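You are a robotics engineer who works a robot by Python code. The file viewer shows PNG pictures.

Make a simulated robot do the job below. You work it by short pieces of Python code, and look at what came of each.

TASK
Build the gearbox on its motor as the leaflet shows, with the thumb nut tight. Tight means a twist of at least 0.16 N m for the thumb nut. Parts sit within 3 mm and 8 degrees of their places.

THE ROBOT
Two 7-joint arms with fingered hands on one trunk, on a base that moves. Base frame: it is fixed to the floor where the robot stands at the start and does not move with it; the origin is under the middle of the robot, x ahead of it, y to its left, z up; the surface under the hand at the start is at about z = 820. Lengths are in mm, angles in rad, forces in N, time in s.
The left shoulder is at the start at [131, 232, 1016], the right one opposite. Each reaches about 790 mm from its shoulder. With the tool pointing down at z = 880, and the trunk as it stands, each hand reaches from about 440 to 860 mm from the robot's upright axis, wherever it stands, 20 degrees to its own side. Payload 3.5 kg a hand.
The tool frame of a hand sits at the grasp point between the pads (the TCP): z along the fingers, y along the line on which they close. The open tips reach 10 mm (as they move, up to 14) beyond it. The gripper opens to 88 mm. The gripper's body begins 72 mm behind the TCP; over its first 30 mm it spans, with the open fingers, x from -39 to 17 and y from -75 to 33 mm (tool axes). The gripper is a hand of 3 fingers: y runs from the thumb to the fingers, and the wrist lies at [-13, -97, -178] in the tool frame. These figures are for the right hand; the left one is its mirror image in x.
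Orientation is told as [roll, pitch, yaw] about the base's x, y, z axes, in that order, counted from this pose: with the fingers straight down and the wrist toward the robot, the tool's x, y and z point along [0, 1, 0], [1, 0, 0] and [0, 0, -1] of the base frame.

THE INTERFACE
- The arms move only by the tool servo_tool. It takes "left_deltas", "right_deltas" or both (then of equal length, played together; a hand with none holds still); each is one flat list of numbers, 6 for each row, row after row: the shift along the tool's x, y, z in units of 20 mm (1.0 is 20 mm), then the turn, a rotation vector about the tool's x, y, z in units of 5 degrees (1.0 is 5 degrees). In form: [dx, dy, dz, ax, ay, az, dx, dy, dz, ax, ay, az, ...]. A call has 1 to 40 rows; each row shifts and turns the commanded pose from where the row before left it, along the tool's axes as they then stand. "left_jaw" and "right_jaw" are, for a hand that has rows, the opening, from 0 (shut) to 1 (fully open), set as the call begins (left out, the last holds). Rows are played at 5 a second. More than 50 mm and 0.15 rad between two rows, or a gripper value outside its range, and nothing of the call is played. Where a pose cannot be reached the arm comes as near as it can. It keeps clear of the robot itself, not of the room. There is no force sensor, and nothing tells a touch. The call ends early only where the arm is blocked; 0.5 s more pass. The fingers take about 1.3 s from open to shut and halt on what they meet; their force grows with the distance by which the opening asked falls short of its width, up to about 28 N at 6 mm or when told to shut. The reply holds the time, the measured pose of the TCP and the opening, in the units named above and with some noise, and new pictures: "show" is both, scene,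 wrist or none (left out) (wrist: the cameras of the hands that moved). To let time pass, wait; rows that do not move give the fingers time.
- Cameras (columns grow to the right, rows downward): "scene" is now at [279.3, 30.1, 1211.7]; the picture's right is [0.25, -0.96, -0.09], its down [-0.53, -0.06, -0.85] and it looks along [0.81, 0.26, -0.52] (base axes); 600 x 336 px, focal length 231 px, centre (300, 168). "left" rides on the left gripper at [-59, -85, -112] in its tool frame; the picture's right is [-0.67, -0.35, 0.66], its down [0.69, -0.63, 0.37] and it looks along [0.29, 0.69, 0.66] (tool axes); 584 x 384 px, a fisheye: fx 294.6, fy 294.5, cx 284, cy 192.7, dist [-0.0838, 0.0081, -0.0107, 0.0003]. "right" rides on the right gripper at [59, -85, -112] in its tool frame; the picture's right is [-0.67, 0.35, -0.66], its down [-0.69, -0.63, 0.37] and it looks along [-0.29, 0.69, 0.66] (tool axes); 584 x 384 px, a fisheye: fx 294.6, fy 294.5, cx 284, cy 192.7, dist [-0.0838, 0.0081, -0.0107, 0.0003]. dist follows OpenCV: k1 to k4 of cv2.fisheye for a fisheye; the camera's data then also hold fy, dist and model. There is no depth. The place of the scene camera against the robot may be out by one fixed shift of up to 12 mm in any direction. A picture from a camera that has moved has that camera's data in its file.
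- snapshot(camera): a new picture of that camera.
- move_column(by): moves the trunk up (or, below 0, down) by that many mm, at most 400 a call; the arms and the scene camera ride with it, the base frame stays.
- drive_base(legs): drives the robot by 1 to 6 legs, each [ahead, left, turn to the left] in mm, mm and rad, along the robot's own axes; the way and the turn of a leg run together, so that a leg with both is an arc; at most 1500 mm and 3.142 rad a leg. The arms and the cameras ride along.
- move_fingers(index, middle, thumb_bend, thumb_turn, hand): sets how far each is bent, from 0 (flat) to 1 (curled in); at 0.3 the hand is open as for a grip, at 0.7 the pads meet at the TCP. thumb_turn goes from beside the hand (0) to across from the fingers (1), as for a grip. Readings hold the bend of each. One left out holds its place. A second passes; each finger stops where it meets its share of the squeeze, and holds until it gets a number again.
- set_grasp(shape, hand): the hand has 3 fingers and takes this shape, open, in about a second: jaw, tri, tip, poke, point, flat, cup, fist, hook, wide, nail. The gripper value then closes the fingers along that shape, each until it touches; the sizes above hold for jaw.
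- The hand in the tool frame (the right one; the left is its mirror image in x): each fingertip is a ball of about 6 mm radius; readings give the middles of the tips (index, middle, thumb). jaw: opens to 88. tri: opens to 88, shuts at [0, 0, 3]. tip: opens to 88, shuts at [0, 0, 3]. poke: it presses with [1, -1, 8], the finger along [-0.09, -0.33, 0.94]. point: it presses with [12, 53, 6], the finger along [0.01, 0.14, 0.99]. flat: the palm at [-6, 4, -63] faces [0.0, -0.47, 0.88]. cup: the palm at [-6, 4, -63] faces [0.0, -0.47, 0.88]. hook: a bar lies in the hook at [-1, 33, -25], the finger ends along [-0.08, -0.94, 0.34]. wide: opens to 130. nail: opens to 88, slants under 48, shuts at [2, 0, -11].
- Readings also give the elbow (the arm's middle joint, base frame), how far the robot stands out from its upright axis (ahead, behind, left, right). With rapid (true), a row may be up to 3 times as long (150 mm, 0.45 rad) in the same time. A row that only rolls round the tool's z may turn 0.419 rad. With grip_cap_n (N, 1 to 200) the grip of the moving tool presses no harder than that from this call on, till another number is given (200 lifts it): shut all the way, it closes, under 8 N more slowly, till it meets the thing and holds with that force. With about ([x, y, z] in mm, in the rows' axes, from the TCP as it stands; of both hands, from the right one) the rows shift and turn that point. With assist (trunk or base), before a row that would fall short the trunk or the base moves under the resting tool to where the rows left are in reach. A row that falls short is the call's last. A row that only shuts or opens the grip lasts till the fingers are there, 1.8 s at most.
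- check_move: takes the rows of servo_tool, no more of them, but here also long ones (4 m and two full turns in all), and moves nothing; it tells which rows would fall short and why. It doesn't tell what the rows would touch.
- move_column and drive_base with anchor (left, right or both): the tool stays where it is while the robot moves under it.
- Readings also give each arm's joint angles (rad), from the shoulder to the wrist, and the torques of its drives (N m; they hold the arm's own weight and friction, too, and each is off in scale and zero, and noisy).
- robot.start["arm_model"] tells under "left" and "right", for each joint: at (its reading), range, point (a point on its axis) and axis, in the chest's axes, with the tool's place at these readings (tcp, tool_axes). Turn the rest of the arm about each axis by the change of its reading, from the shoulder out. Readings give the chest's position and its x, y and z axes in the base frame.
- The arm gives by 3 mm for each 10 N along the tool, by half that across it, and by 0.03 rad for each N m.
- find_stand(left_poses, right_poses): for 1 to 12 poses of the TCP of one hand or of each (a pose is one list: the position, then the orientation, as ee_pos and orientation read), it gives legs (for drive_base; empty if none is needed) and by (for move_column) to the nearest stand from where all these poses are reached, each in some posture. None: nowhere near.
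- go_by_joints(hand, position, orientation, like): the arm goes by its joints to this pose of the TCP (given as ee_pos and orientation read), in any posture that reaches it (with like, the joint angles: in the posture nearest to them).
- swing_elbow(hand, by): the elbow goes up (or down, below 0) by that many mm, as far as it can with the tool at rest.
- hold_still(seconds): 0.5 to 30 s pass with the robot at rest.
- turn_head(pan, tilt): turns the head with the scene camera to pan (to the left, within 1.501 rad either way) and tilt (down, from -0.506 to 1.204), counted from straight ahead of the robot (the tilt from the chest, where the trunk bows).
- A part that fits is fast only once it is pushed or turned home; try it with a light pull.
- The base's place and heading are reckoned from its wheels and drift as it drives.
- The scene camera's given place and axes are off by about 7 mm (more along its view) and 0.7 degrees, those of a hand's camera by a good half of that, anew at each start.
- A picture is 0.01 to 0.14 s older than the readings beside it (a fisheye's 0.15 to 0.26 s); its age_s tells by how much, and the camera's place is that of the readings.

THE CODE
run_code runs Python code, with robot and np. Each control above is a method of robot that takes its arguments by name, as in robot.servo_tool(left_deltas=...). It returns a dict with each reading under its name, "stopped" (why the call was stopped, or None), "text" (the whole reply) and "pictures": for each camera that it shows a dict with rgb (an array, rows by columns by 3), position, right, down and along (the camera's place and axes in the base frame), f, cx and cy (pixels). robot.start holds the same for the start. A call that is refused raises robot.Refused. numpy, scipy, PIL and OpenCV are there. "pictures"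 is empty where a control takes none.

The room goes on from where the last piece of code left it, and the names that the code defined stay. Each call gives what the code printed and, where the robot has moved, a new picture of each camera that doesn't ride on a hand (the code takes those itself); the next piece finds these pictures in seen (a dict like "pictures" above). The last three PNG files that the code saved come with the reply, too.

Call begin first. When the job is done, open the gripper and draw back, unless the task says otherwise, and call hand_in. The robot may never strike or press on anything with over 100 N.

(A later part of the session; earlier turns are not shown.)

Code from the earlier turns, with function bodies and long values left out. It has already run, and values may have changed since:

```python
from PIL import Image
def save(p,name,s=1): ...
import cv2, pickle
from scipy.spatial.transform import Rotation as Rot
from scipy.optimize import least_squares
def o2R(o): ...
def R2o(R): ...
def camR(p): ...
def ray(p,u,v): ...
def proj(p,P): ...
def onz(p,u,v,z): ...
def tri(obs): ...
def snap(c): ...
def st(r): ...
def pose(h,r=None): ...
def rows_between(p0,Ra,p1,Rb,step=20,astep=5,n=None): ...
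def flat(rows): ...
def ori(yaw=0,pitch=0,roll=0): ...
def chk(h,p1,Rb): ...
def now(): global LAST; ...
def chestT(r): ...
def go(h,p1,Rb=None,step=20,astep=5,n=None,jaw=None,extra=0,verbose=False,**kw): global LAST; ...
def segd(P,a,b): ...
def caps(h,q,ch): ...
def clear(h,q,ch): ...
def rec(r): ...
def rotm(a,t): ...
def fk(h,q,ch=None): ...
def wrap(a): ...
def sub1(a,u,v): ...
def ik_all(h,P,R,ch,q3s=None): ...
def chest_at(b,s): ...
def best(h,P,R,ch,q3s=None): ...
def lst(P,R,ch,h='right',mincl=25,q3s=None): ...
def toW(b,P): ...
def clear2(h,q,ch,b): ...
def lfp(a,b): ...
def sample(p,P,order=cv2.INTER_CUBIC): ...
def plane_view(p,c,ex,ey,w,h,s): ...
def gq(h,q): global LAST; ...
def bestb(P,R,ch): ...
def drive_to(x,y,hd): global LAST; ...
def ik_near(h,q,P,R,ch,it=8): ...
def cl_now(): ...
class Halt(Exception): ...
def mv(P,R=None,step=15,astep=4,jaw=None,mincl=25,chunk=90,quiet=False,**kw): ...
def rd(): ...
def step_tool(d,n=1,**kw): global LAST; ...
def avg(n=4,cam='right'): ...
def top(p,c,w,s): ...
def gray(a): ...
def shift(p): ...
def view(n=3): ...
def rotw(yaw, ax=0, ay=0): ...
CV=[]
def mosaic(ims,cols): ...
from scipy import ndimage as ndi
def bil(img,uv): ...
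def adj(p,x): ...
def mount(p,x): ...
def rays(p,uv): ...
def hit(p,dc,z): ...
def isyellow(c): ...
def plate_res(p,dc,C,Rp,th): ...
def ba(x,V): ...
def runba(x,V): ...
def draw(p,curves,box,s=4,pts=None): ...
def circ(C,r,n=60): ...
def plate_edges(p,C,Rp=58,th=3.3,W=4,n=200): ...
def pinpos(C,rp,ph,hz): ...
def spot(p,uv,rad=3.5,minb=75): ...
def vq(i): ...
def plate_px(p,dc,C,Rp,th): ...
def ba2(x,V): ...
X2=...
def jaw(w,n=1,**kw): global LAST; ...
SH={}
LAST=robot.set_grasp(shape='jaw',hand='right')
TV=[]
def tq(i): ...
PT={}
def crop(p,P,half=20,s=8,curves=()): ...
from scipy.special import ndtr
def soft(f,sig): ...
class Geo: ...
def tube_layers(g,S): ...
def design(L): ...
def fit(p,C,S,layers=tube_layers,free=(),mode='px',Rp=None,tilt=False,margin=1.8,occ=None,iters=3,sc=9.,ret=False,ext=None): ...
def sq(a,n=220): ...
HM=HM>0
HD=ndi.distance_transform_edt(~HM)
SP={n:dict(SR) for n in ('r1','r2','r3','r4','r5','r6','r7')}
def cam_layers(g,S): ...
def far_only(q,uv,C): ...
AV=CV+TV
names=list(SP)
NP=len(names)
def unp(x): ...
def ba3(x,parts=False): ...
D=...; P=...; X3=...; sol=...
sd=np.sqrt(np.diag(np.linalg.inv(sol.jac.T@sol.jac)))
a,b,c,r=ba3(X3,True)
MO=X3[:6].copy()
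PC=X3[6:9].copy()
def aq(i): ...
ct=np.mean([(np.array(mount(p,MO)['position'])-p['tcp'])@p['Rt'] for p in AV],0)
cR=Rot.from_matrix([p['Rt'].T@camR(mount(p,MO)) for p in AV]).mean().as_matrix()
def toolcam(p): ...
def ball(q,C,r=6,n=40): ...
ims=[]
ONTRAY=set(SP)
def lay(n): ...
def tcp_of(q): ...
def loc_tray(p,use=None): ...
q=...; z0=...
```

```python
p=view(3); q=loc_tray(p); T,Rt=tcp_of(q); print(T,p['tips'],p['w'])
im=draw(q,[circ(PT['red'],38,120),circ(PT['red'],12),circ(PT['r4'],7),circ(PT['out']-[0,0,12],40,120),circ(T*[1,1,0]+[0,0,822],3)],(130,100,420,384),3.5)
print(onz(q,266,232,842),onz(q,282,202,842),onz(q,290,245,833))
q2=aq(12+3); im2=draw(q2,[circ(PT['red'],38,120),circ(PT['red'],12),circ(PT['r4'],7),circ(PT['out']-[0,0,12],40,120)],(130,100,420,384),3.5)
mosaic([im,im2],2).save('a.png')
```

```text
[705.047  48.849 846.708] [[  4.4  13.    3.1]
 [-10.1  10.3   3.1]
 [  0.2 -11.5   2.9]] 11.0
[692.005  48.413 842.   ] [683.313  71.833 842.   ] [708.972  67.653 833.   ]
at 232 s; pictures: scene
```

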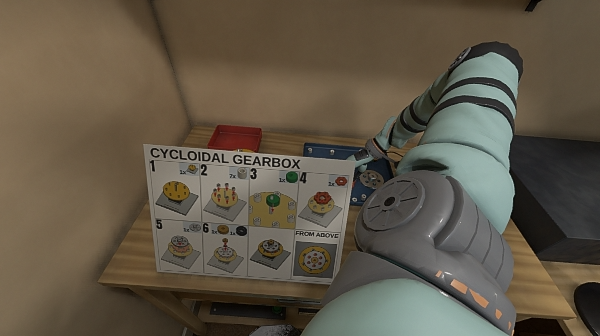

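View /workdir/runs/start0/a.png

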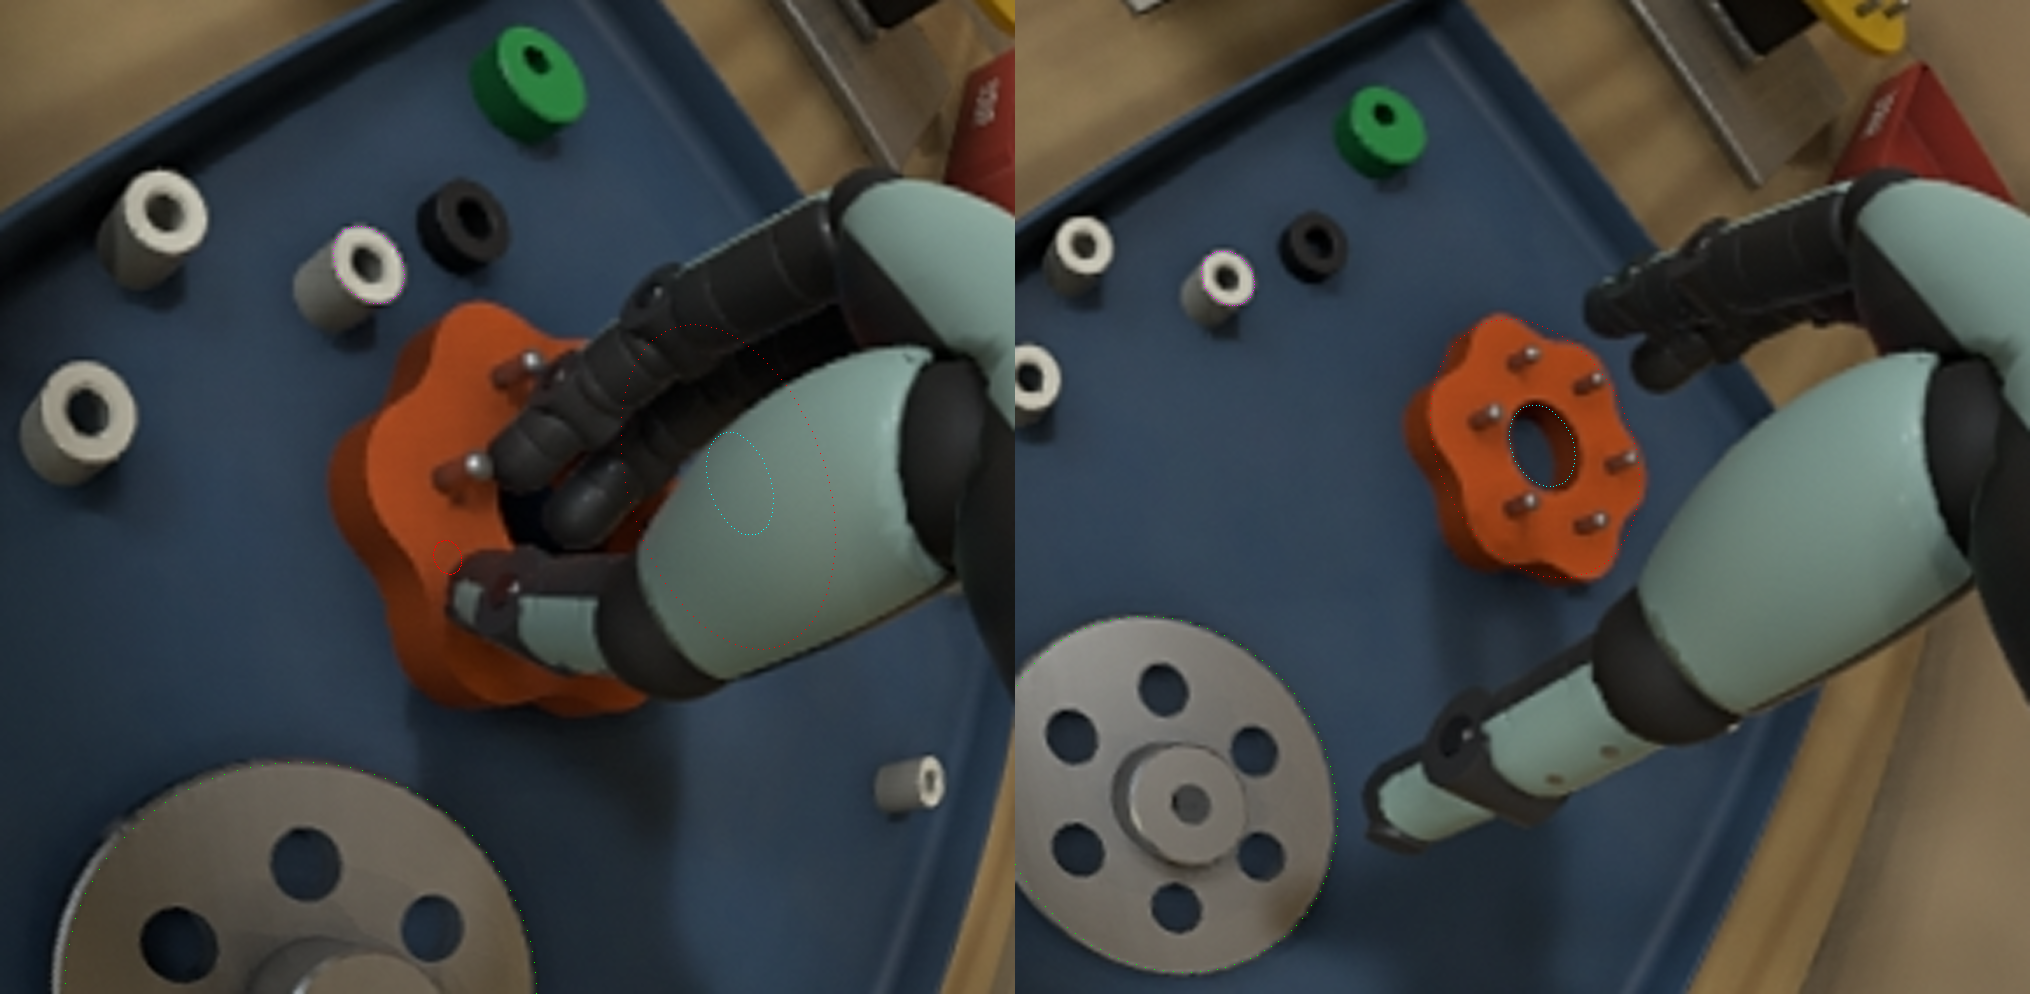

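```python
p0,R_=pose('right',LAST); mv(p0+[0,0,30],R_,step=6); mv([740,40,930],ori(105),jaw=1.0)
p=view(3); q=loc_tray(p); print(q['nob'],q['err'])
ims=[np.clip(top(k,[740,70,833],260,2.6),0,255) for k in (aq(12+3),aq(12+8),aq(12+9),q)]
mosaic(ims,2).save('b.png')
```

```text
at [705.4  49.  872.6] err [ 0.4  0.6 -3.9] [0.05 0.02 0.11] q [ 0.79  1.92 -1.87  1.49 -0.05  0.95  0.6 ] cl (148, 'fing') s 281.0
at [740.5  37.1 933.2] err [ 0.5 -2.9  3.2] [0.  0.  0.2] q [ 0.81  2.01 -1.79  1.42 -0.19  1.08  0.76] cl (171, 'upper') s 281.0
6 0.0542014590791382
at 235 s; pictures: scene, b.png
```

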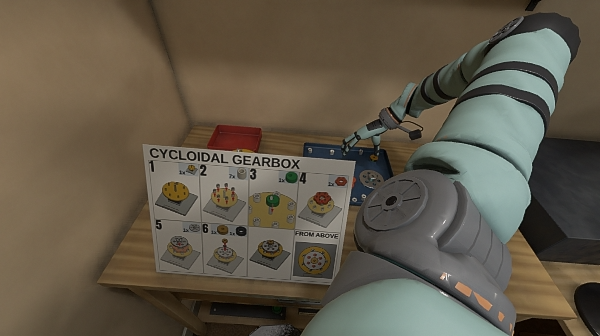

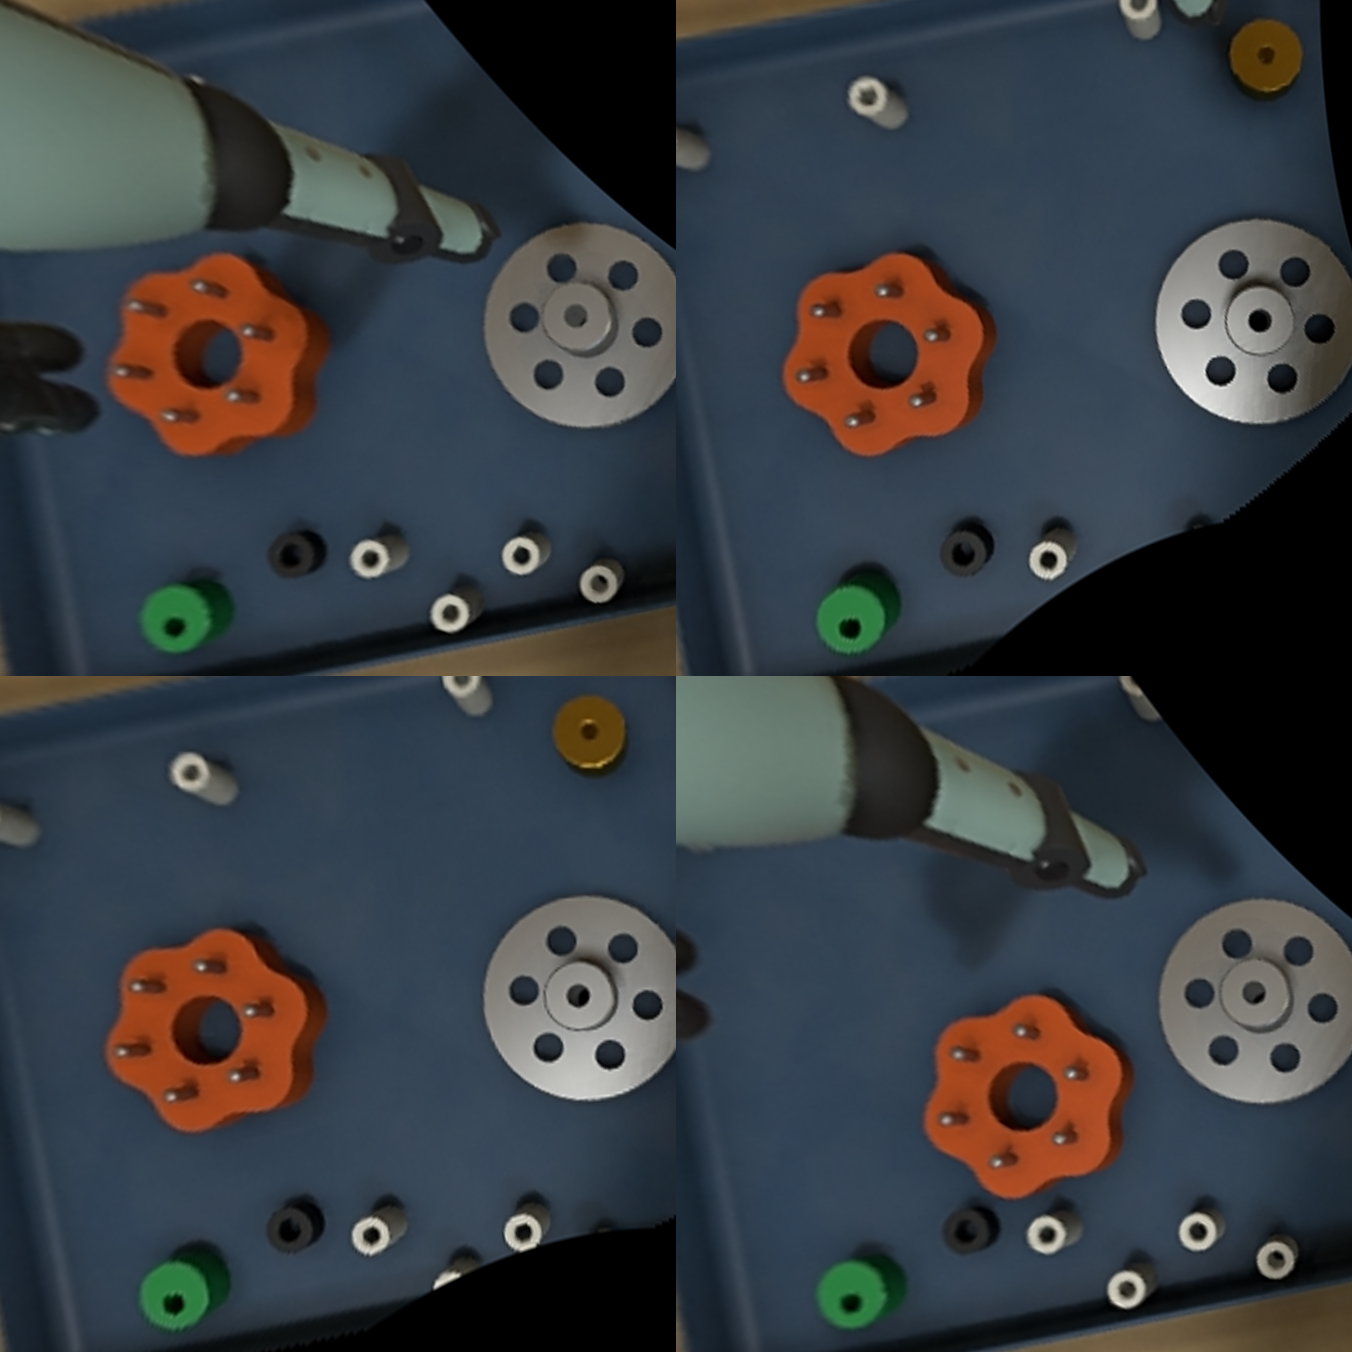

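```python
PT['red']=np.array([709,68,833.])
mv([715,145,870],ori(110),jaw=10/88)
p=view(2); q=loc_tray(p); print(q['nob'],q['err'])
im=draw(q,[circ([715,145,822],20)],(60,60,420,384),2.5); Image.fromarray(im).save('a.png')
```

```text
at [715.1 144.4 870.4] err [ 0.1 -0.6  0.4] [ 0.08 -0.22 -0.34] q [ 0.86  1.79 -1.7   1.45 -0.24  0.81  0.97] cl (130, 'fore') s 281.0
5 0.17172855016355015
at 241 s; pictures: scene, a.png
```

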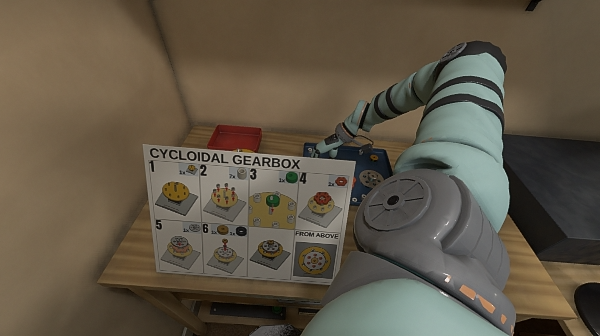

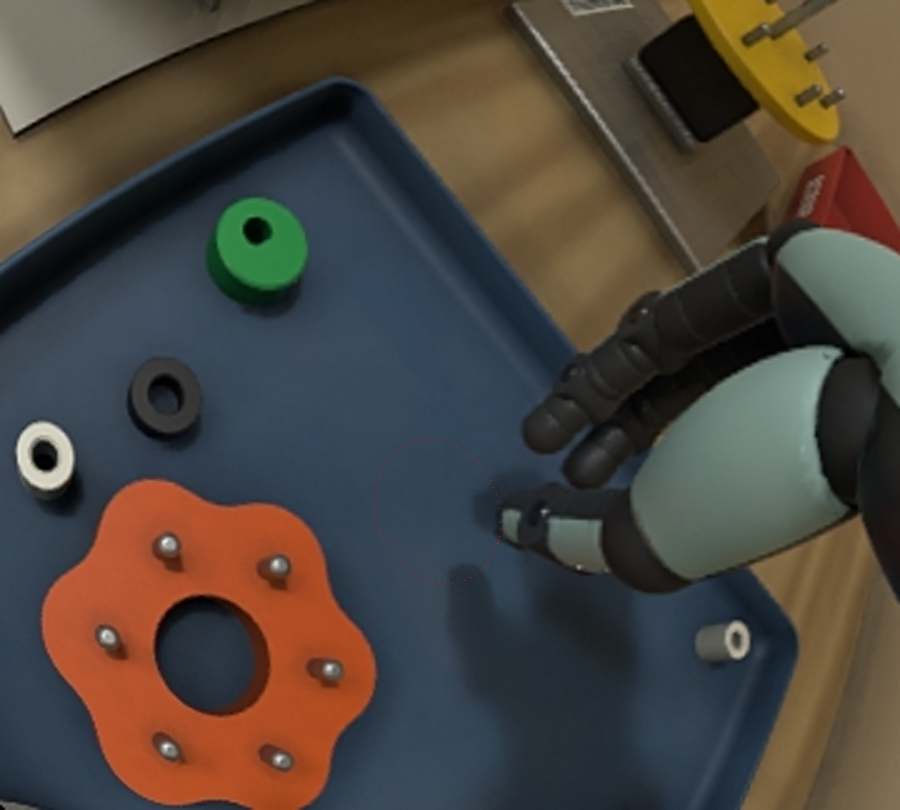

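```python
mv([715,145,839],ori(110),step=8); zs=[]
for i in range(14):
    p=view(2); q=loc_tray(p); T,Rt=tcp_of(q); zs.append(T[2]); print(i,np.round(T,2),p['tcp'],q['nob'],round(q['err'],2),p['tips'][:,2],np.round(LAST['right_joint torques'],1))
    if (zs[0]-i*1.0-T[2]<-2.6) or T[2]<828: break
    step_tool([0,0,-1.0])
save(snap('right'),'a.png',2)
step_tool([0,0,20],3); print(rd())
```

```text
at [714.3 146.4 839.5] err [-0.7  1.4  0.5] [0.01 0.13 0.07] q [ 0.8   1.7  -1.7   1.38 -0.17  0.81  0.89] cl (120, 'upper') s 281.0
0 [714.92 145.92 840.45] [714.2 146.3 839.8] 4 0.08 [3.  2.  3.3] [ 5.6 11.8  3.6 -1.4  0.2  0.3 -0. ]
1 [715.15 145.68 839.13] [714.5 147.9 838.5] 4 0.12 [3.  2.  3.3] [ 5.8 11.8  3.8 -1.6  0.2  0.3 -0. ]
2 [715.22 145.55 837.42] [715.1 146.3 837.3] 4 0.08 [3.  2.  3.3] [ 6.  12.3  3.5 -1.7  0.2  0.3 -0. ]
3 [715.28 145.39 836.64] [715.6 145.8 835.6] 4 0.09 [3.  2.  3.3] [ 5.6 12.3  3.5 -1.6  0.1  0.3 -0. ]
4 [715.11 146.17 835.88] [714.3 147.  835.7] 4 0.09 [3.  2.  3.3] [ 5.6 12.3  3.3 -1.6  0.2  0.3 -0. ]
5 [715.22 145.87 834.83] [715.6 145.3 834.1] 4 0.09 [3.  2.  3.3] [ 5.8 11.6  3.2 -1.2  0.   0.2 -0. ]
6 [715.22 145.86 834.69] [715.6 145.3 834. ] 4 0.1 [3.  2.  1.8] [ 4.5 11.6  2.6 -1.3 -0.   0.1 -0.1]
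7 [715.09 145.79 834.46] [715.5 145.1 833.8] 4 0.09 [3.  2.  1.8] [ 5.1 10.8  1.6 -0.8 -0.2 -0.1 -0. ]
8 [715.08 145.4  834.98] [715.9 145.5 833.9] 4 0.11 [3.  2.  3.6] [ 3.5  9.1  1.8 -0.9 -0.1 -0.1 -0.1]
9 [715.06 145.66 834.15] [715.  145.8 833. ] 4 0.18 [1.6 3.1 1.7] [ 3.7 10.9  1.8 -1.8 -0.4 -0.3 -0.1]
[715.6   146.    850.5     0.057   0.    110.122]
at 252 s; pictures: scene, a.png
```

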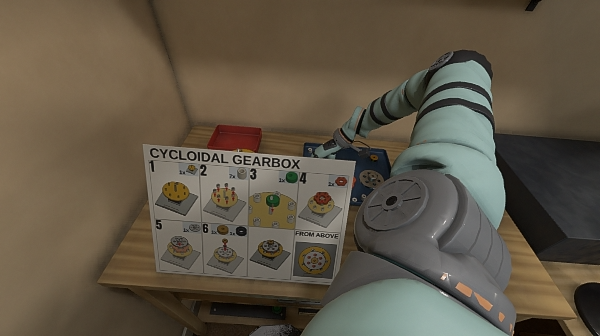

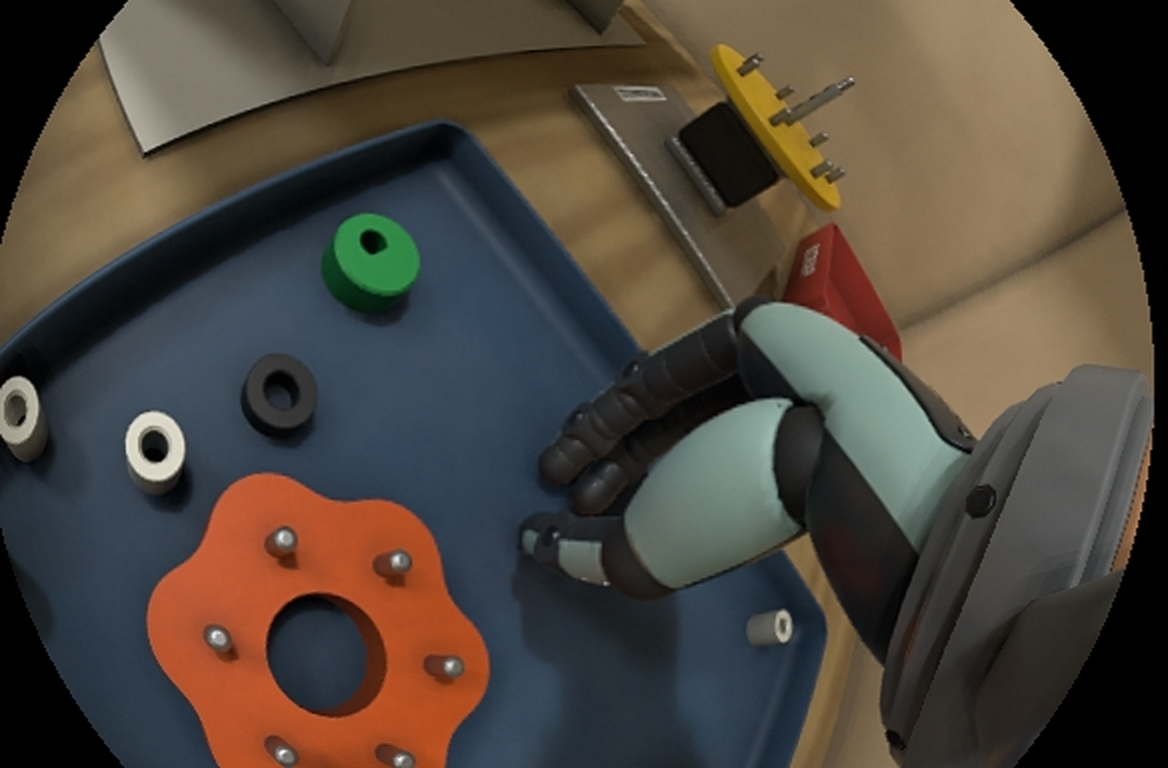

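```python
def pin_layers(g,S):
    r,H,rt,tl=S['r'],S['H'],S['rt'],S['tl']
    fc=g.fcyl(-tl,-H,r); ft=np.min([g.fdisc(-tl*t,rt+(r-rt)*t) for t in (0,.25,.5,.75,1)],0)
    return [(None,g.lin(-H/2,r*2,deg=2)),(g.S(fc),g.wall(-H/2,r)),(g.S(ft),g.ring(-tl*0.3)+g.lin(-tl/2,r,deg=2)[3:]),(g.disc(0,rt),g.lin(0,rt)[:1])],np.minimum(fc,ft)
SPIN=dict(r=2.8,H=13,rt=1.7,tl=2.0,sig=0.65); pp=pinpos(PC,*X3[11:14]); ims=[];im2=[]
for i,k in [(1,0),(1,3),(1,5),(2,0),(4,6),(7,6),(11,1),(8,4)]:
    o=fit(aq(i),pp[k],SPIN,pin_layers,margin=1.2,iters=2); o=fit(aq(i),o['C'],SPIN,pin_layers,free=('r','rt','tl'),margin=1.2,ret=True,iters=2)
    print(i,k,np.round(o['uv']-proj(aq(i),pp[k]),2),{k:round(float(v),2) for k,v in o['S'].items()},round(o['rms'],1)); ims.append(sq(o['img']*1.4,190)); im2.append(sq(o['syn']*1.4,190))
mosaic(ims+im2,8).save('a.png')
pz=snap('right'); Image.fromarray(cv2.resize(pz['rgb'][10:130,310:450],None,fx=8,fy=8,interpolation=cv2.INTER_CUBIC)).save('b.png')
```

```text
1 0 [-0.07  0.33] {'r': 2.65, 'H': 13.0, 'rt': 1.46, 'tl': -0.95, 'sig': 0.65} 10.8
1 3 [-0.25 -0.13] {'r': 2.41, 'H': 13.0, 'rt': 1.41, 'tl': 10.68, 'sig': 0.65} 4.9
1 5 [-0.13 -0.19] {'r': 2.57, 'H': 13.0, 'rt': 1.12, 'tl': -0.64, 'sig': 0.65} 9.5
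2 0 [-0.21 -0.01] {'r': 3.17, 'H': 13.0, 'rt': 0.92, 'tl': 0.03, 'sig': 0.65} 8.7
4 6 [ 0.77 -0.02] {'r': 2.95, 'H': 13.0, 'rt': 1.99, 'tl': -0.39, 'sig': 0.65} 9.4
7 6 [ 0.93 -0.2 ] {'r': 2.7, 'H': 13.0, 'rt': 2.01, 'tl': 1.18, 'sig': 0.65} 12.1
11 1 [-0.48  0.41] {'r': 2.68, 'H': 13.0, 'rt': 0.95, 'tl': 3.51, 'sig': 0.65} 7.4
8 4 [ 0.27 -0.65] {'r': 1.7, 'H': 13.0, 'rt': 1.5, 'tl': 1.15, 'sig': 0.65} 7.5
at 252 s; pictures: a.png, b.png
```

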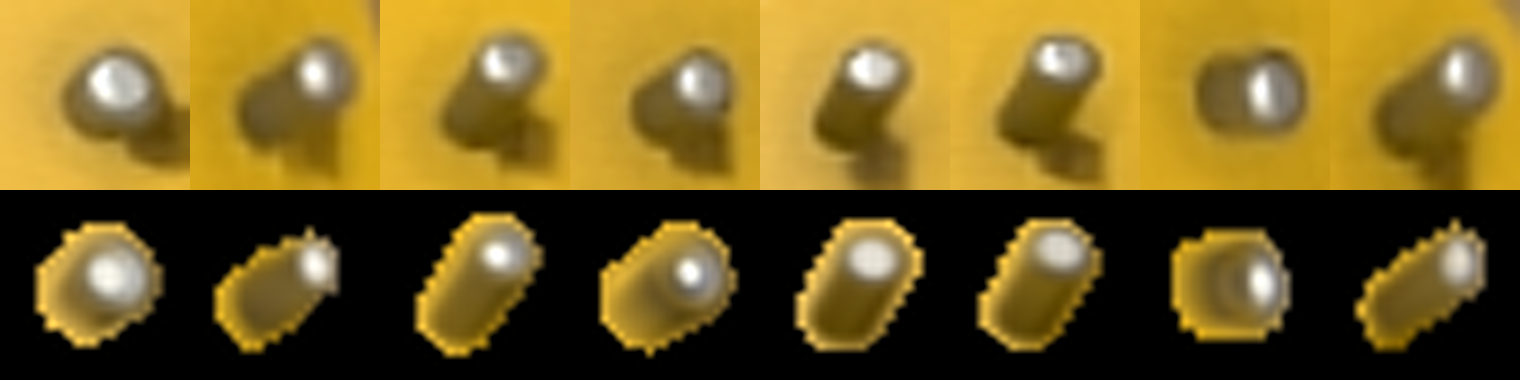

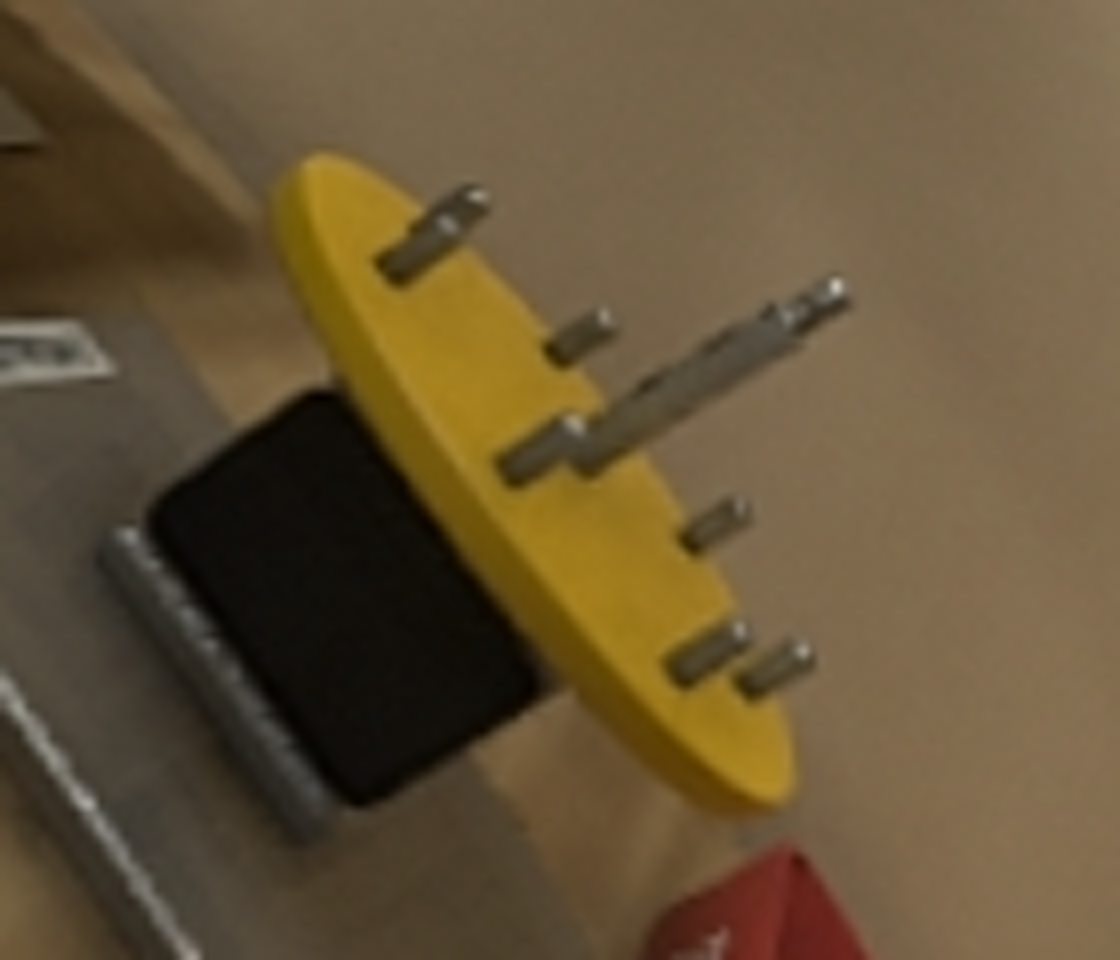

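```python
def chroma(p):
    q=dict(p); c=p['rgb']@np.array([0.5,0.5,-1],np.float32); q['rgb']=np.repeat(c[...,None],3,2); return q
def pin_layers(g,S):
    r,H,tl=S['r'],S['H'],S['tl']; rt=S['rt']
    fc=g.fcyl(-tl,-H,r); ft=np.min([g.fdisc(-tl*(1-np.cos(a)),rt+(r-rt)*np.sin(a)) for a in np.radians([0,20,40,60,75,90])],0)
    return [(None,g.lin(-H/2,r*2)),(g.S(fc),g.wall(-H/2,r)[:3]),(g.S(ft),g.lin(-tl/2,r)[:1]),(g.disc(-0.2*tl,rt+(r-rt)*0.6),g.lin(-tl/2,r)[:1])],np.minimum(fc,ft)
SPIN=dict(r=2.9,H=13,rt=1.2,tl=2.2,sig=0.9); ims=[];im2=[]
for i,k in [(1,0),(1,3),(1,5),(2,0),(4,6),(7,6),(11,1),(8,4)]:
    c=chroma(aq(i)); o=fit(c,pp[k],SPIN,pin_layers,margin=1.5,iters=2,sc=6); o=fit(c,o['C'],SPIN,pin_layers,free=('r','sig'),margin=1.5,ret=True,iters=2,sc=6)
    print(i,k,np.round(o['uv']-proj(aq(i),pp[k]),2),{k:round(float(v),2) for k,v in o['S'].items()},round(o['rms'],1)); ims.append(sq(o['img']*1.8,190)); im2.append(sq(o['syn']*1.8,190))
mosaic(ims+im2,8).save('a.png')
```

```text
1 0 [2.09 0.86] {'r': 2.38, 'H': 13.0, 'rt': 1.2, 'tl': 2.2, 'sig': 4.13} 4.0
1 3 [ 1.51 -0.29] {'r': 2.58, 'H': 13.0, 'rt': 1.2, 'tl': 2.2, 'sig': 1.08} 5.1
1 5 [ 1.61 -1.1 ] {'r': 2.35, 'H': 13.0, 'rt': 1.2, 'tl': 2.2, 'sig': 1.13} 4.8
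2 0 [2.02 0.17] {'r': 2.58, 'H': 13.0, 'rt': 1.2, 'tl': 2.2, 'sig': 1.15} 5.1
4 6 [ 1.11 -0.56] {'r': 2.17, 'H': 13.0, 'rt': 1.2, 'tl': 2.2, 'sig': 1.31} 2.4
7 6 [ 1.57 -0.48] {'r': 2.6, 'H': 13.0, 'rt': 1.2, 'tl': 2.2, 'sig': 1.2} 5.0
11 1 [1.61 0.4 ] {'r': 2.88, 'H': 13.0, 'rt': 1.2, 'tl': 2.2, 'sig': 1.15} 3.1
8 4 [ 1.74 -0.38] {'r': 2.4, 'H': 13.0, 'rt': 1.2, 'tl': 2.2, 'sig': 1.04} 4.4
at 252 s; pictures: a.png
```

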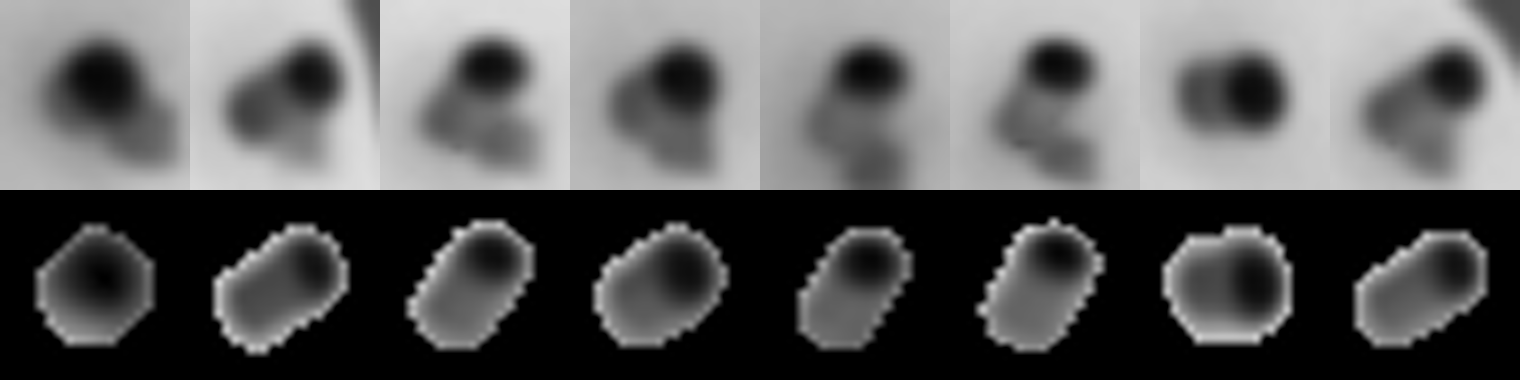

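```python
def lc_shift(p,P,half):
    u,v=np.round(proj(p,P)).astype(int); I=p['rgb'][v-half:v+half,u-half:u+half].astype(np.float32)
    Y=I@np.array([.299,.587,.114],np.float32); Cr=I[...,0]-I[...,2]
    out=[]
    for A,B_ in ((Y,Cr),(I[...,0],I[...,1])):
        W=np.eye(2,3,dtype=np.float32); B_=B_*np.sign(np.corrcoef(A.ravel(),B_.ravel())[0,1])
        try: cc,W=cv2.findTransformECC(np.ascontiguousarray(A),np.ascontiguousarray(B_).astype(np.float32),W,cv2.MOTION_TRANSLATION,(3,100,1e-6),None,5); out+=[round(cc,2),np.round(W[:,2],2)]
        except Exception as e: out.append(None)
    return (u,v),out
for i in (0,1,5,6,7,8,9):
    print(lc_shift(aq(12+i),[733.5,122.3,830],30))
for i in (1,2,3,5,6):
    p=aq(12+i); u,v=np.round(proj(p,PT['cam'])).astype(int); I=p['rgb'][v-18:v+18,u-18:u+18].astype(np.float32); Y=I@np.array([.299,.587,.114],np.float32); G=I[...,1]-0.5*I[...,0]-0.5*I[...,2]
    cc,W=cv2.findTransformECC(Y,G,np.eye(2,3,dtype=np.float32),cv2.MOTION_TRANSLATION,(3,100,1e-6),None,5); print((u,v),cc,W[:,2])
```

```text
((np.int64(114), np.int64(314)), [0.89, array([0.22, 0.27], dtype=float32), 0.84, array([-0.09, -0.08], dtype=float32)])
((np.int64(181), np.int64(246)), [0.84, array([-0.48,  0.29], dtype=float32), 0.79, array([0.23, 0.  ], dtype=float32)])
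((np.int64(202), np.int64(124)), [0.75, array([-0.85,  0.85], dtype=float32), 0.68, array([ 0.45, -0.26], dtype=float32)])
((np.int64(155), np.int64(186)), [0.8, array([-0.48,  0.49], dtype=float32), 0.79, array([0.21, 0.14], dtype=float32)])
((np.int64(99), np.int64(225)), [0.81, array([-0.  ,  0.16], dtype=float32), 0.81, array([-0.02, -0.08], dtype=float32)])
((np.int64(114), np.int64(138)), [0.79, array([-0.39,  0.56], dtype=float32), 0.8, array([ 0.05, -0.11], dtype=float32)])
((np.int64(112), np.int64(93)), [0.74, array([-0.22,  1.04], dtype=float32), 0.71, array([ 0.12, -0.27], dtype=float32)])
(np.int64(136), np.int64(157)) 0.7187146072833146 [-0.535  1.047]
(np.int64(184), np.int64(168)) 0.7729529340541136 [-0.924  0.82 ]
(np.int64(237), np.int64(135)) 0.7120475409978738 [-1.171  0.911]
(np.int64(137), np.int64(61)) 0.6897949843203077 [-0.638  1.311]
(np.int64(83), np.int64(101)) 0.7617902145767074 [-0.205  1.144]
at 252 s; pictures: none, as the robot has not moved
```

```python
def dome(p,uv,rad):
    u,v=uv; cw=np.array([0.5,0.5,-1])
    for it in range(4):
        g=np.arange(-rad,rad+.01,0.4); U,V=np.meshgrid(u+g,v+g); rgb=bil(p['rgb'],np.stack([U,V],-1)); c=rgb@cw; ins=(U-u)**2+(V-v)**2<=rad**2
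        lo=c[ins].min(); hi=np.percentile(c[ins],92)
        if hi-lo<35 or lo>0.35*hi: return None
        w=np.clip((lo+0.38*(hi-lo)-c)/(0.2*(hi-lo)),0,1)*ins; u,v=(U*w).sum()/w.sum(),(V*w).sum()/w.sum()
    a=w.sum()*0.16
    if a>0.55*np.pi*rad*rad or bil(p['rgb'],[u,v])[2]<55: return None
    return np.array([u,v])
def rim(p,C,Rp,th,n=120,W=3.0,occ=None):
    """top edge of the plate: top | side wall | background along each normal"""
    a=np.linspace(0,2*np.pi,n,endpoint=False); E=np.stack([np.cos(a),np.sin(a),0*a],1); P=C+Rp*E
    uv=proj(p,P); tg=proj(p,P+0.5*np.cross([0,0,1],E))-uv; tg/=np.linalg.norm(tg,axis=1,keepdims=True)
    nn=np.stack([tg[:,1],-tg[:,0]],1); nn*=np.sign(((proj(p,P+E)-uv)*nn).sum(1))[:,None]
    wd=np.maximum(((proj(p,P-[0,0,th])-uv)*nn).sum(1),0); out=[]; sh=np.arange(-W,W+.01,0.1)
    for i in range(n):
        u,v=uv[i]
        if not(12<u<571 and 12<v<371) or np.hypot(u-284,v-192)>268: continue
        s=np.arange(-W-3,W+3+wd[i],0.5); pts=uv[i]+s[:,None]*nn[i]
        if occ is not None and occ[np.clip(pts[:,1].astype(int),0,383),np.clip(pts[:,0].astype(int),0,583)].any(): continue
        c=np.mean([bil(p['rgb'],pts+k*tg[i]) for k in (-1,0,1)],0); ci=c[:3].mean(0)
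        if not(ci[2]<0.47*ci[1] and 1.08*ci[1]<ci[0]<1.5*ci[1] and ci[1]>40): continue
        if 0.05<wd[i]<2.2: continue
        a1=ndtr((s[None]-sh[:,None])/0.75); a2=ndtr((s[None]-sh[:,None]-wd[i])/0.75)
        A=np.stack([1-a1,a1-a2,a2],-1); co=np.linalg.solve(A.transpose(0,2,1)@A+1e-3*np.eye(3),A.transpose(0,2,1)@c); e=((A@co-c)**2).mean((1,2)); j=e.argmin()
        if j in (0,len(sh)-1) or e[j]>25 or np.linalg.norm(co[j,0]-co[j,2])<30: continue
        if wd[i]>0.05 and not(co[j,1,2]<0.55*co[j,1,1] and co[j,1,1]>15): continue
        out.append(uv[i]+sh[j]*nn[i])
    return np.array(out).reshape(-1,2)
TH=6.0
for i,p in enumerate(AV[:15]):
    q=aq(i); p['pe']=rim(q,X3[6:9],60.2,TH,occ=HM); p['pd']=rays(p,p['pe']); p['sp']=[]
    if i<13:
        for k,Pk in enumerate(pinpos(PC,44,-84.5,13)):
            uv=proj(q,Pk)
            if HD[int(uv[1]),int(uv[0])]<6: continue
            s=dome(p,uv,4.2*295/np.linalg.norm(Pk-q['position']))
            if s is not None and np.linalg.norm(s-uv)<3: p['sp'].append((k,s))
print([len(p['pd']) for p in AV],[len(p['sp']) for p in AV])
ct0=np.mean([(np.array(p['position'])-p['tcp'])@p['Rt'] for p in AV],0); cR0=Rot.from_matrix([p['Rt'].T@camR(p) for p in AV]).mean().as_matrix()
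def ba4(x): return np.r_[ba3(x),((ct0+cR0@x[:3])[2]+118.0)/0.2]
for it in range(2):
    sol=least_squares(ba4,X3,max_nfev=8); X3=sol.x; P,D=unp(X3)
    for p,d in zip(AV,D):
        q=adj(mount(p,X3[:6]),d)
        if len(p['pd']): e=plate_px(q,p['pd'],X3[6:9],X3[9],0); p['pd']=p['pd'][np.abs(e)<0.7]
        pp=pinpos(X3[6:9],*X3[11:14]); p['sp']=[(k,s) for k,s in p['sp'] if np.linalg.norm(proj(q,pp[k])-s)<0.9]
sd=np.sqrt(np.diag(np.linalg.inv(sol.jac.T@sol.jac))); print(X3[:14],'\n',sd[:14]); print(P); print(np.std(D,0))
a,b,c,r=ba3(X3,True); print([round(float(np.std(k))*.7,2) for k in a],[round(float(np.std(k))*.35,2) for k in b],[round(float(np.std(k))*.15,2) for k in c],sep='\n')
MO=X3[:6].copy(); PT.update(P); PC=X3[6:9].copy(); PT['red'][2]+=2.7; PT['out'][2]+=2.7
ct=ct0+cR0@MO[:3]; cR=cR0@Rot.from_rotvec(np.radians(MO[3:])).as_matrix(); print(ct)
```

```text
[75, 76, 65, 93, 75, 71, 82, 71, 77, 55, 62, 67, 83, 76, 74, 0, 0, 0, 0, 0, 0, 0] [7, 7, 7, 7, 7, 7, 7, 7, 7, 6, 7, 7, 3, 0, 0, 0, 0, 0, 0, 0, 0, 0]
[ -1.756  -4.953  -9.435  -0.404   0.066   0.094 624.899 386.19  893.721  60.169   3.3    44.377 -84.535  12.443] 
 [0.48  0.594 0.51  0.074 0.067 0.074 0.669 0.679 0.427 0.11  1.    0.096 0.109 0.125]
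{'r1': array([816.441, 204.418, 838.16 ]), 'r2': array([833.007, 123.997, 838.16 ]), 'r3': array([869.165,  20.962, 838.16 ]), 'r4': array([656.275,  55.561, 838.16 ]), 'r5': array([635.43 ,  25.008, 838.16 ]), 'r6': array([657.141,  -1.913, 838.16 ]), 'r7': array([646.414, -31.396, 838.16 ]), 'cam': array([632.956, 131.814, 835.917]), 'ring': array([656.209,  90.773, 831.831]), 'nut': array([847.847, -28.146, 838.805])}
[0.282 0.446 0.549 0.056 0.038 0.061]
[0.12, 0.11, 0.17, 0.14, 0.12, 0.11, 0.1, 0.09, 0.11, 0.09, 0.12, 0.11, 0.19, 0.27, 0.27]
[0.12, 0.15, 0.11, 0.15, 0.17, 0.15, 0.12, 0.12, 0.11, 0.12, 0.12, 0.1, 0.34]
[0.06, 0.05, 0.05, 0.05, 0.06, 0.05, 0.03, 0.05, 0.04, 0.06]
[  66.656  -89.561 -117.986]
at 252 s; pictures: none, as the robot has not moved
```

```python
FLOOR=824.7; RP,RPIN,PH,HDOME=X3[9],X3[11],X3[12],X3[13]
HMC=np.zeros((384,584),np.uint8); cv2.fillPoly(HMC,[np.array([(266,232),(272,212),(288,196),(312,174),(366,148),(388,145),(440,166),(490,213),(584,175),(584,384),(438,384),(438,330),(400,272),(332,312),(300,312),(246,292),(244,268),(256,252),(282,250)])],1); HMC=HMC>0
def setmask(m):
    global HM,HD
    HM=m; HD=ndi.distance_transform_edt(~m)
HMO=HM.copy()
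def delta(dp,drot=None,step=8,n=None,**kw):
    global LAST
    p0,Ra_=pose('right',LAST); Rb=Ra_ if drot is None else Rot.from_rotvec(np.radians(drot)).as_matrix()@Ra_
    LAST=robot.servo_tool(right_deltas=flat(rows_between(p0,Ra_,p0+np.array(dp,float),Rb,step,3,n)),**kw)
    if LAST['stopped']: raise Halt(LAST['stopped'])
def rerr(Rt,R): return np.degrees(Rot.from_matrix(R@Rt.T).as_rotvec())
def refind(q,n,**kw):
    o=fit(q,PT[n],SP[n],lay(n),mode='xy',occ=HM,**kw); return o
LAST=robot.set_grasp(shape='tri',hand='right'); jaw(32)
mv([690,60,900],ori(108)); mv([665,-20,880],ori(100))
setmask(HMO|HMC)
p=view(2); q=loc_tray(p); print(q['nob'],q['err'],tcp_of(q)[0])
im=draw(q,[circ(PT[n],7) for n in ('r4','r5','r6','r7')]+[q['position']+(np.array(t)-ct)@(camR(q)@cR.T).T for t in p['tips']],(100,100,400,384),3); Image.fromarray(im).save('a.png')
```

```text
at [690.4  59.8 900.2] err [ 0.4 -0.2  0.2] [ 0.07 -0.04  0.  ] q [ 0.71  2.02 -1.72  1.64 -0.08  0.86  0.73] cl (134, 'fing') s 281.0
at [664.6 -20.1 879.6] err [-0.4 -0.1 -0.4] [-0.18  0.37  0.21] q [ 0.75  2.06 -2.04  1.69  0.23  0.88  0.39] cl (160, 'fing') s 281.0
5 0.07144702957464233 [664.813 -19.699 880.068]
at 259 s; pictures: scene, a.png
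```

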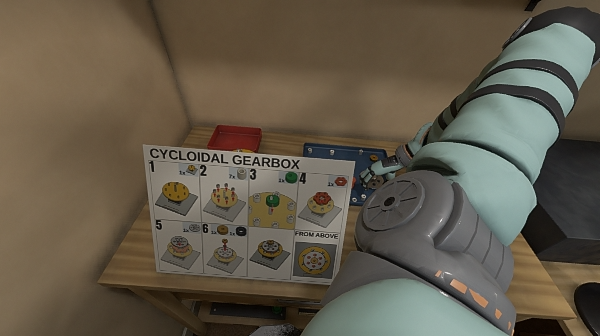

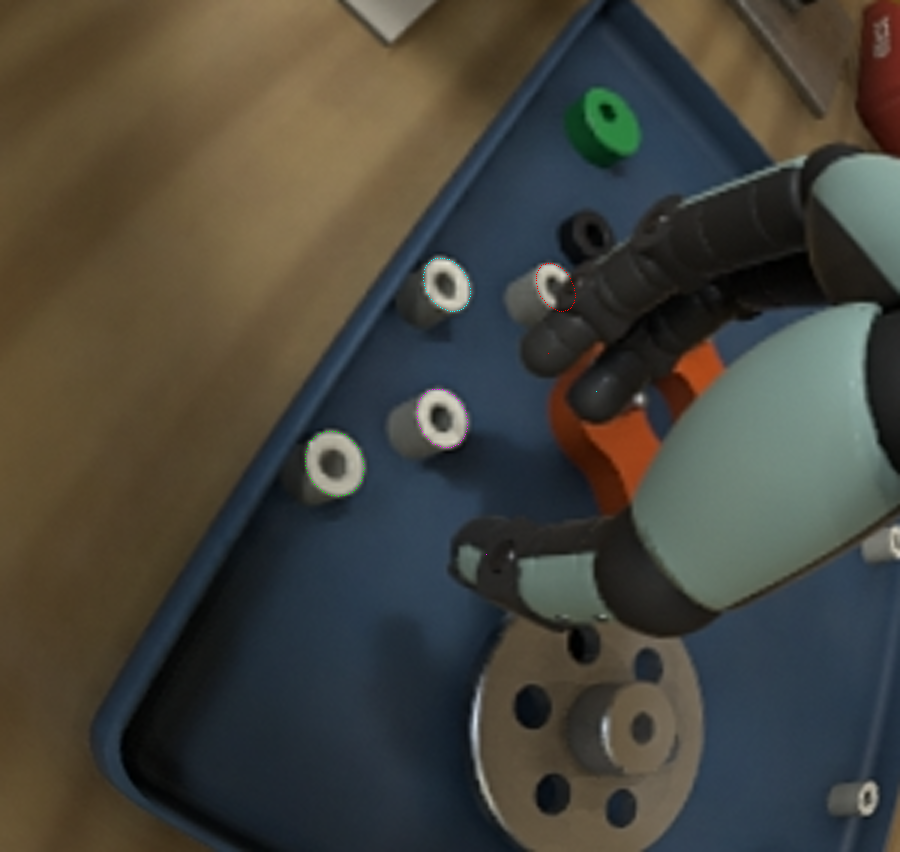

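```python
def servo_tray(P,R,tol=0.6,maxit=5,use=None,ztol=None):
    for i in range(maxit+1):
        p=view(2); q=loc_tray(p,use); T,Rt=tcp_of(q); e=np.array(P)-T; r=rerr(Rt,R)
        print('  servo',np.round(e,2),np.round(r,2),q['nob'],round(q.get('err',0),2))
        if (np.linalg.norm(e[:2])<tol and abs(e[2])<(ztol or tol)) or i==maxit: return q
        delta(e*0.9,r*0.8 if np.linalg.norm(r)>0.5 else None)
def show(q,curves=(),box=(200,170,360,330),s=5,name='a.png',gain=1.2):
    q=dict(q); q['rgb']=q['rgb']*gain; im=draw(q,curves,box,s)
    if name: Image.fromarray(im).save(name)
    return im
n='r6'; Rg=ori(95); G=np.r_[PT[n][:2],FLOOR+12]
mv(G+[0,0,22],Rg,jaw=25/88)
q=servo_tray(G+[0,0,16],Rg,tol=0.8); o=refind(q,n); print(o['C']-PT[n],o['rms'],q['w'],q['tips'])
a=show(q,[circ(PT[n],7)],name=None)
q=servo_tray(G+[0,0,0.5],Rg,tol=0.6,use=ONTRAY-{n})
b=show(q,[circ(PT[n],7),circ(PT[n]-[0,0,13.5],7)],name=None); mosaic([a,b],2).save('a.png')
```

```text
at [657.5  -2.  859.8] err [ 0.4 -0.1  1.1] [-0.46 -0.04 -0.  ] q [ 0.78  2.02 -2.06  1.75  0.42  0.74  0.36] cl (144, 'fing') s 281.0
  servo [-1.58 -0.01 -6.61] [0.44 0.05 0.01] 4 0.04
  servo [-0.02 -0.5  -0.97] [ 0.44  0.12 -0.03] 4 0.14
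  servo [ 0.07  0.41 -0.37] [ 0.53  0.03 -0.06] 4 0.12
[ 0.129 -0.122  0.   ] 4.647640930684194 24.1 [[  7.1  17.8   2.7]
 [ -7.1  17.4   3. ]
 [  0.  -20.    2.7]]
  servo [  0.3   -0.03 -14.83] [ 0.46  0.06 -0.01] 4 0.11
  servo [ 0.01  0.76 -2.11] [ 0.51 -0.01 -0.11] 3 0.09
  servo [-0.39 -0.72  0.16] [-0.13  0.31  0.1 ] 2 0.03
  servo [-0.    0.02  0.56] [-0.14  0.36  0.07] 2 0.02
at 268 s; pictures: scene, a.png
```

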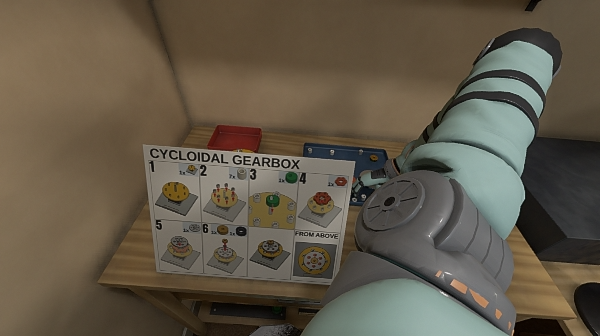

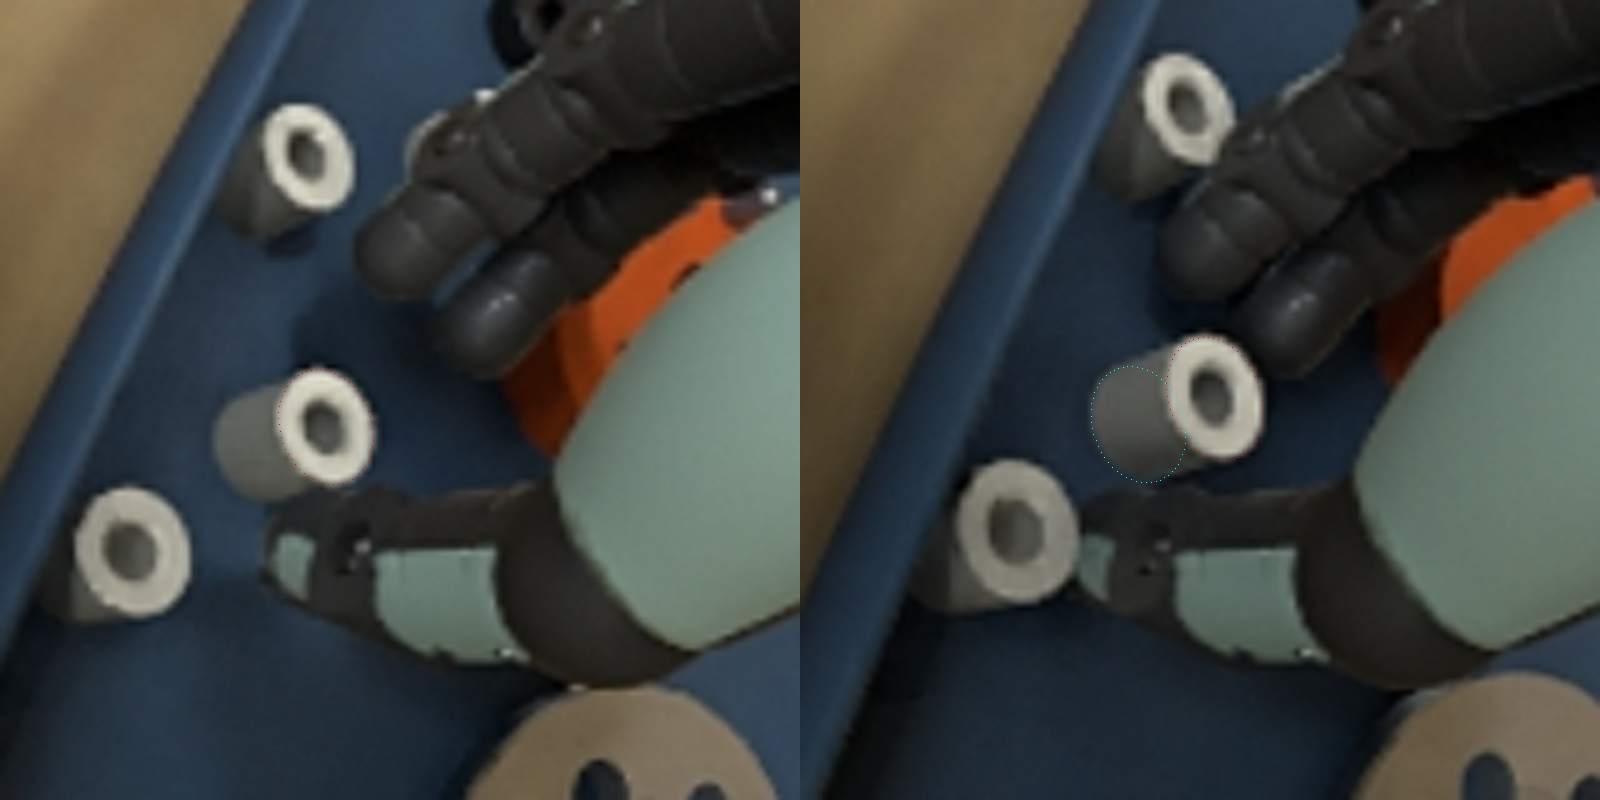

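```python
Gq=q; print(tcp_of(q)[0])
jaw(0,grip_cap_n=6); p=view(3); q=loc_tray(p,ONTRAY-{n}); T,Rt=tcp_of(q); print(T,p['w'],p['tips'],q['nob'])
a=show(q,[circ(PT[n],7),circ(PT[n]-[0,0,13.5],7)],box=(230,200,330,300),s=8,name=None); G1=q
delta([0,0,25],step=6); p=view(3); q=loc_tray(p,ONTRAY-{n}); print(tcp_of(q)[0],p['w'],p['tips']); G2=q
b=show(q,[],box=(230,200,330,300),s=8,name=None); mosaic([a,b],2).save('a.png')
```

```text
[657.142  -1.931 836.635]
[657.119  -1.885 836.44 ] 6.5 [[ 7.5  9.   3. ]
 [-7.4  8.9  3.5]
 [ 0.2 -9.9  1.9]] 2
[657.037  -1.561 861.888] 5.1 [[  7.5   9.    3. ]
 [ -7.2   9.6   3.9]
 [ -1.  -10.2   3. ]]
at 271 s; pictures: scene, a.png
```

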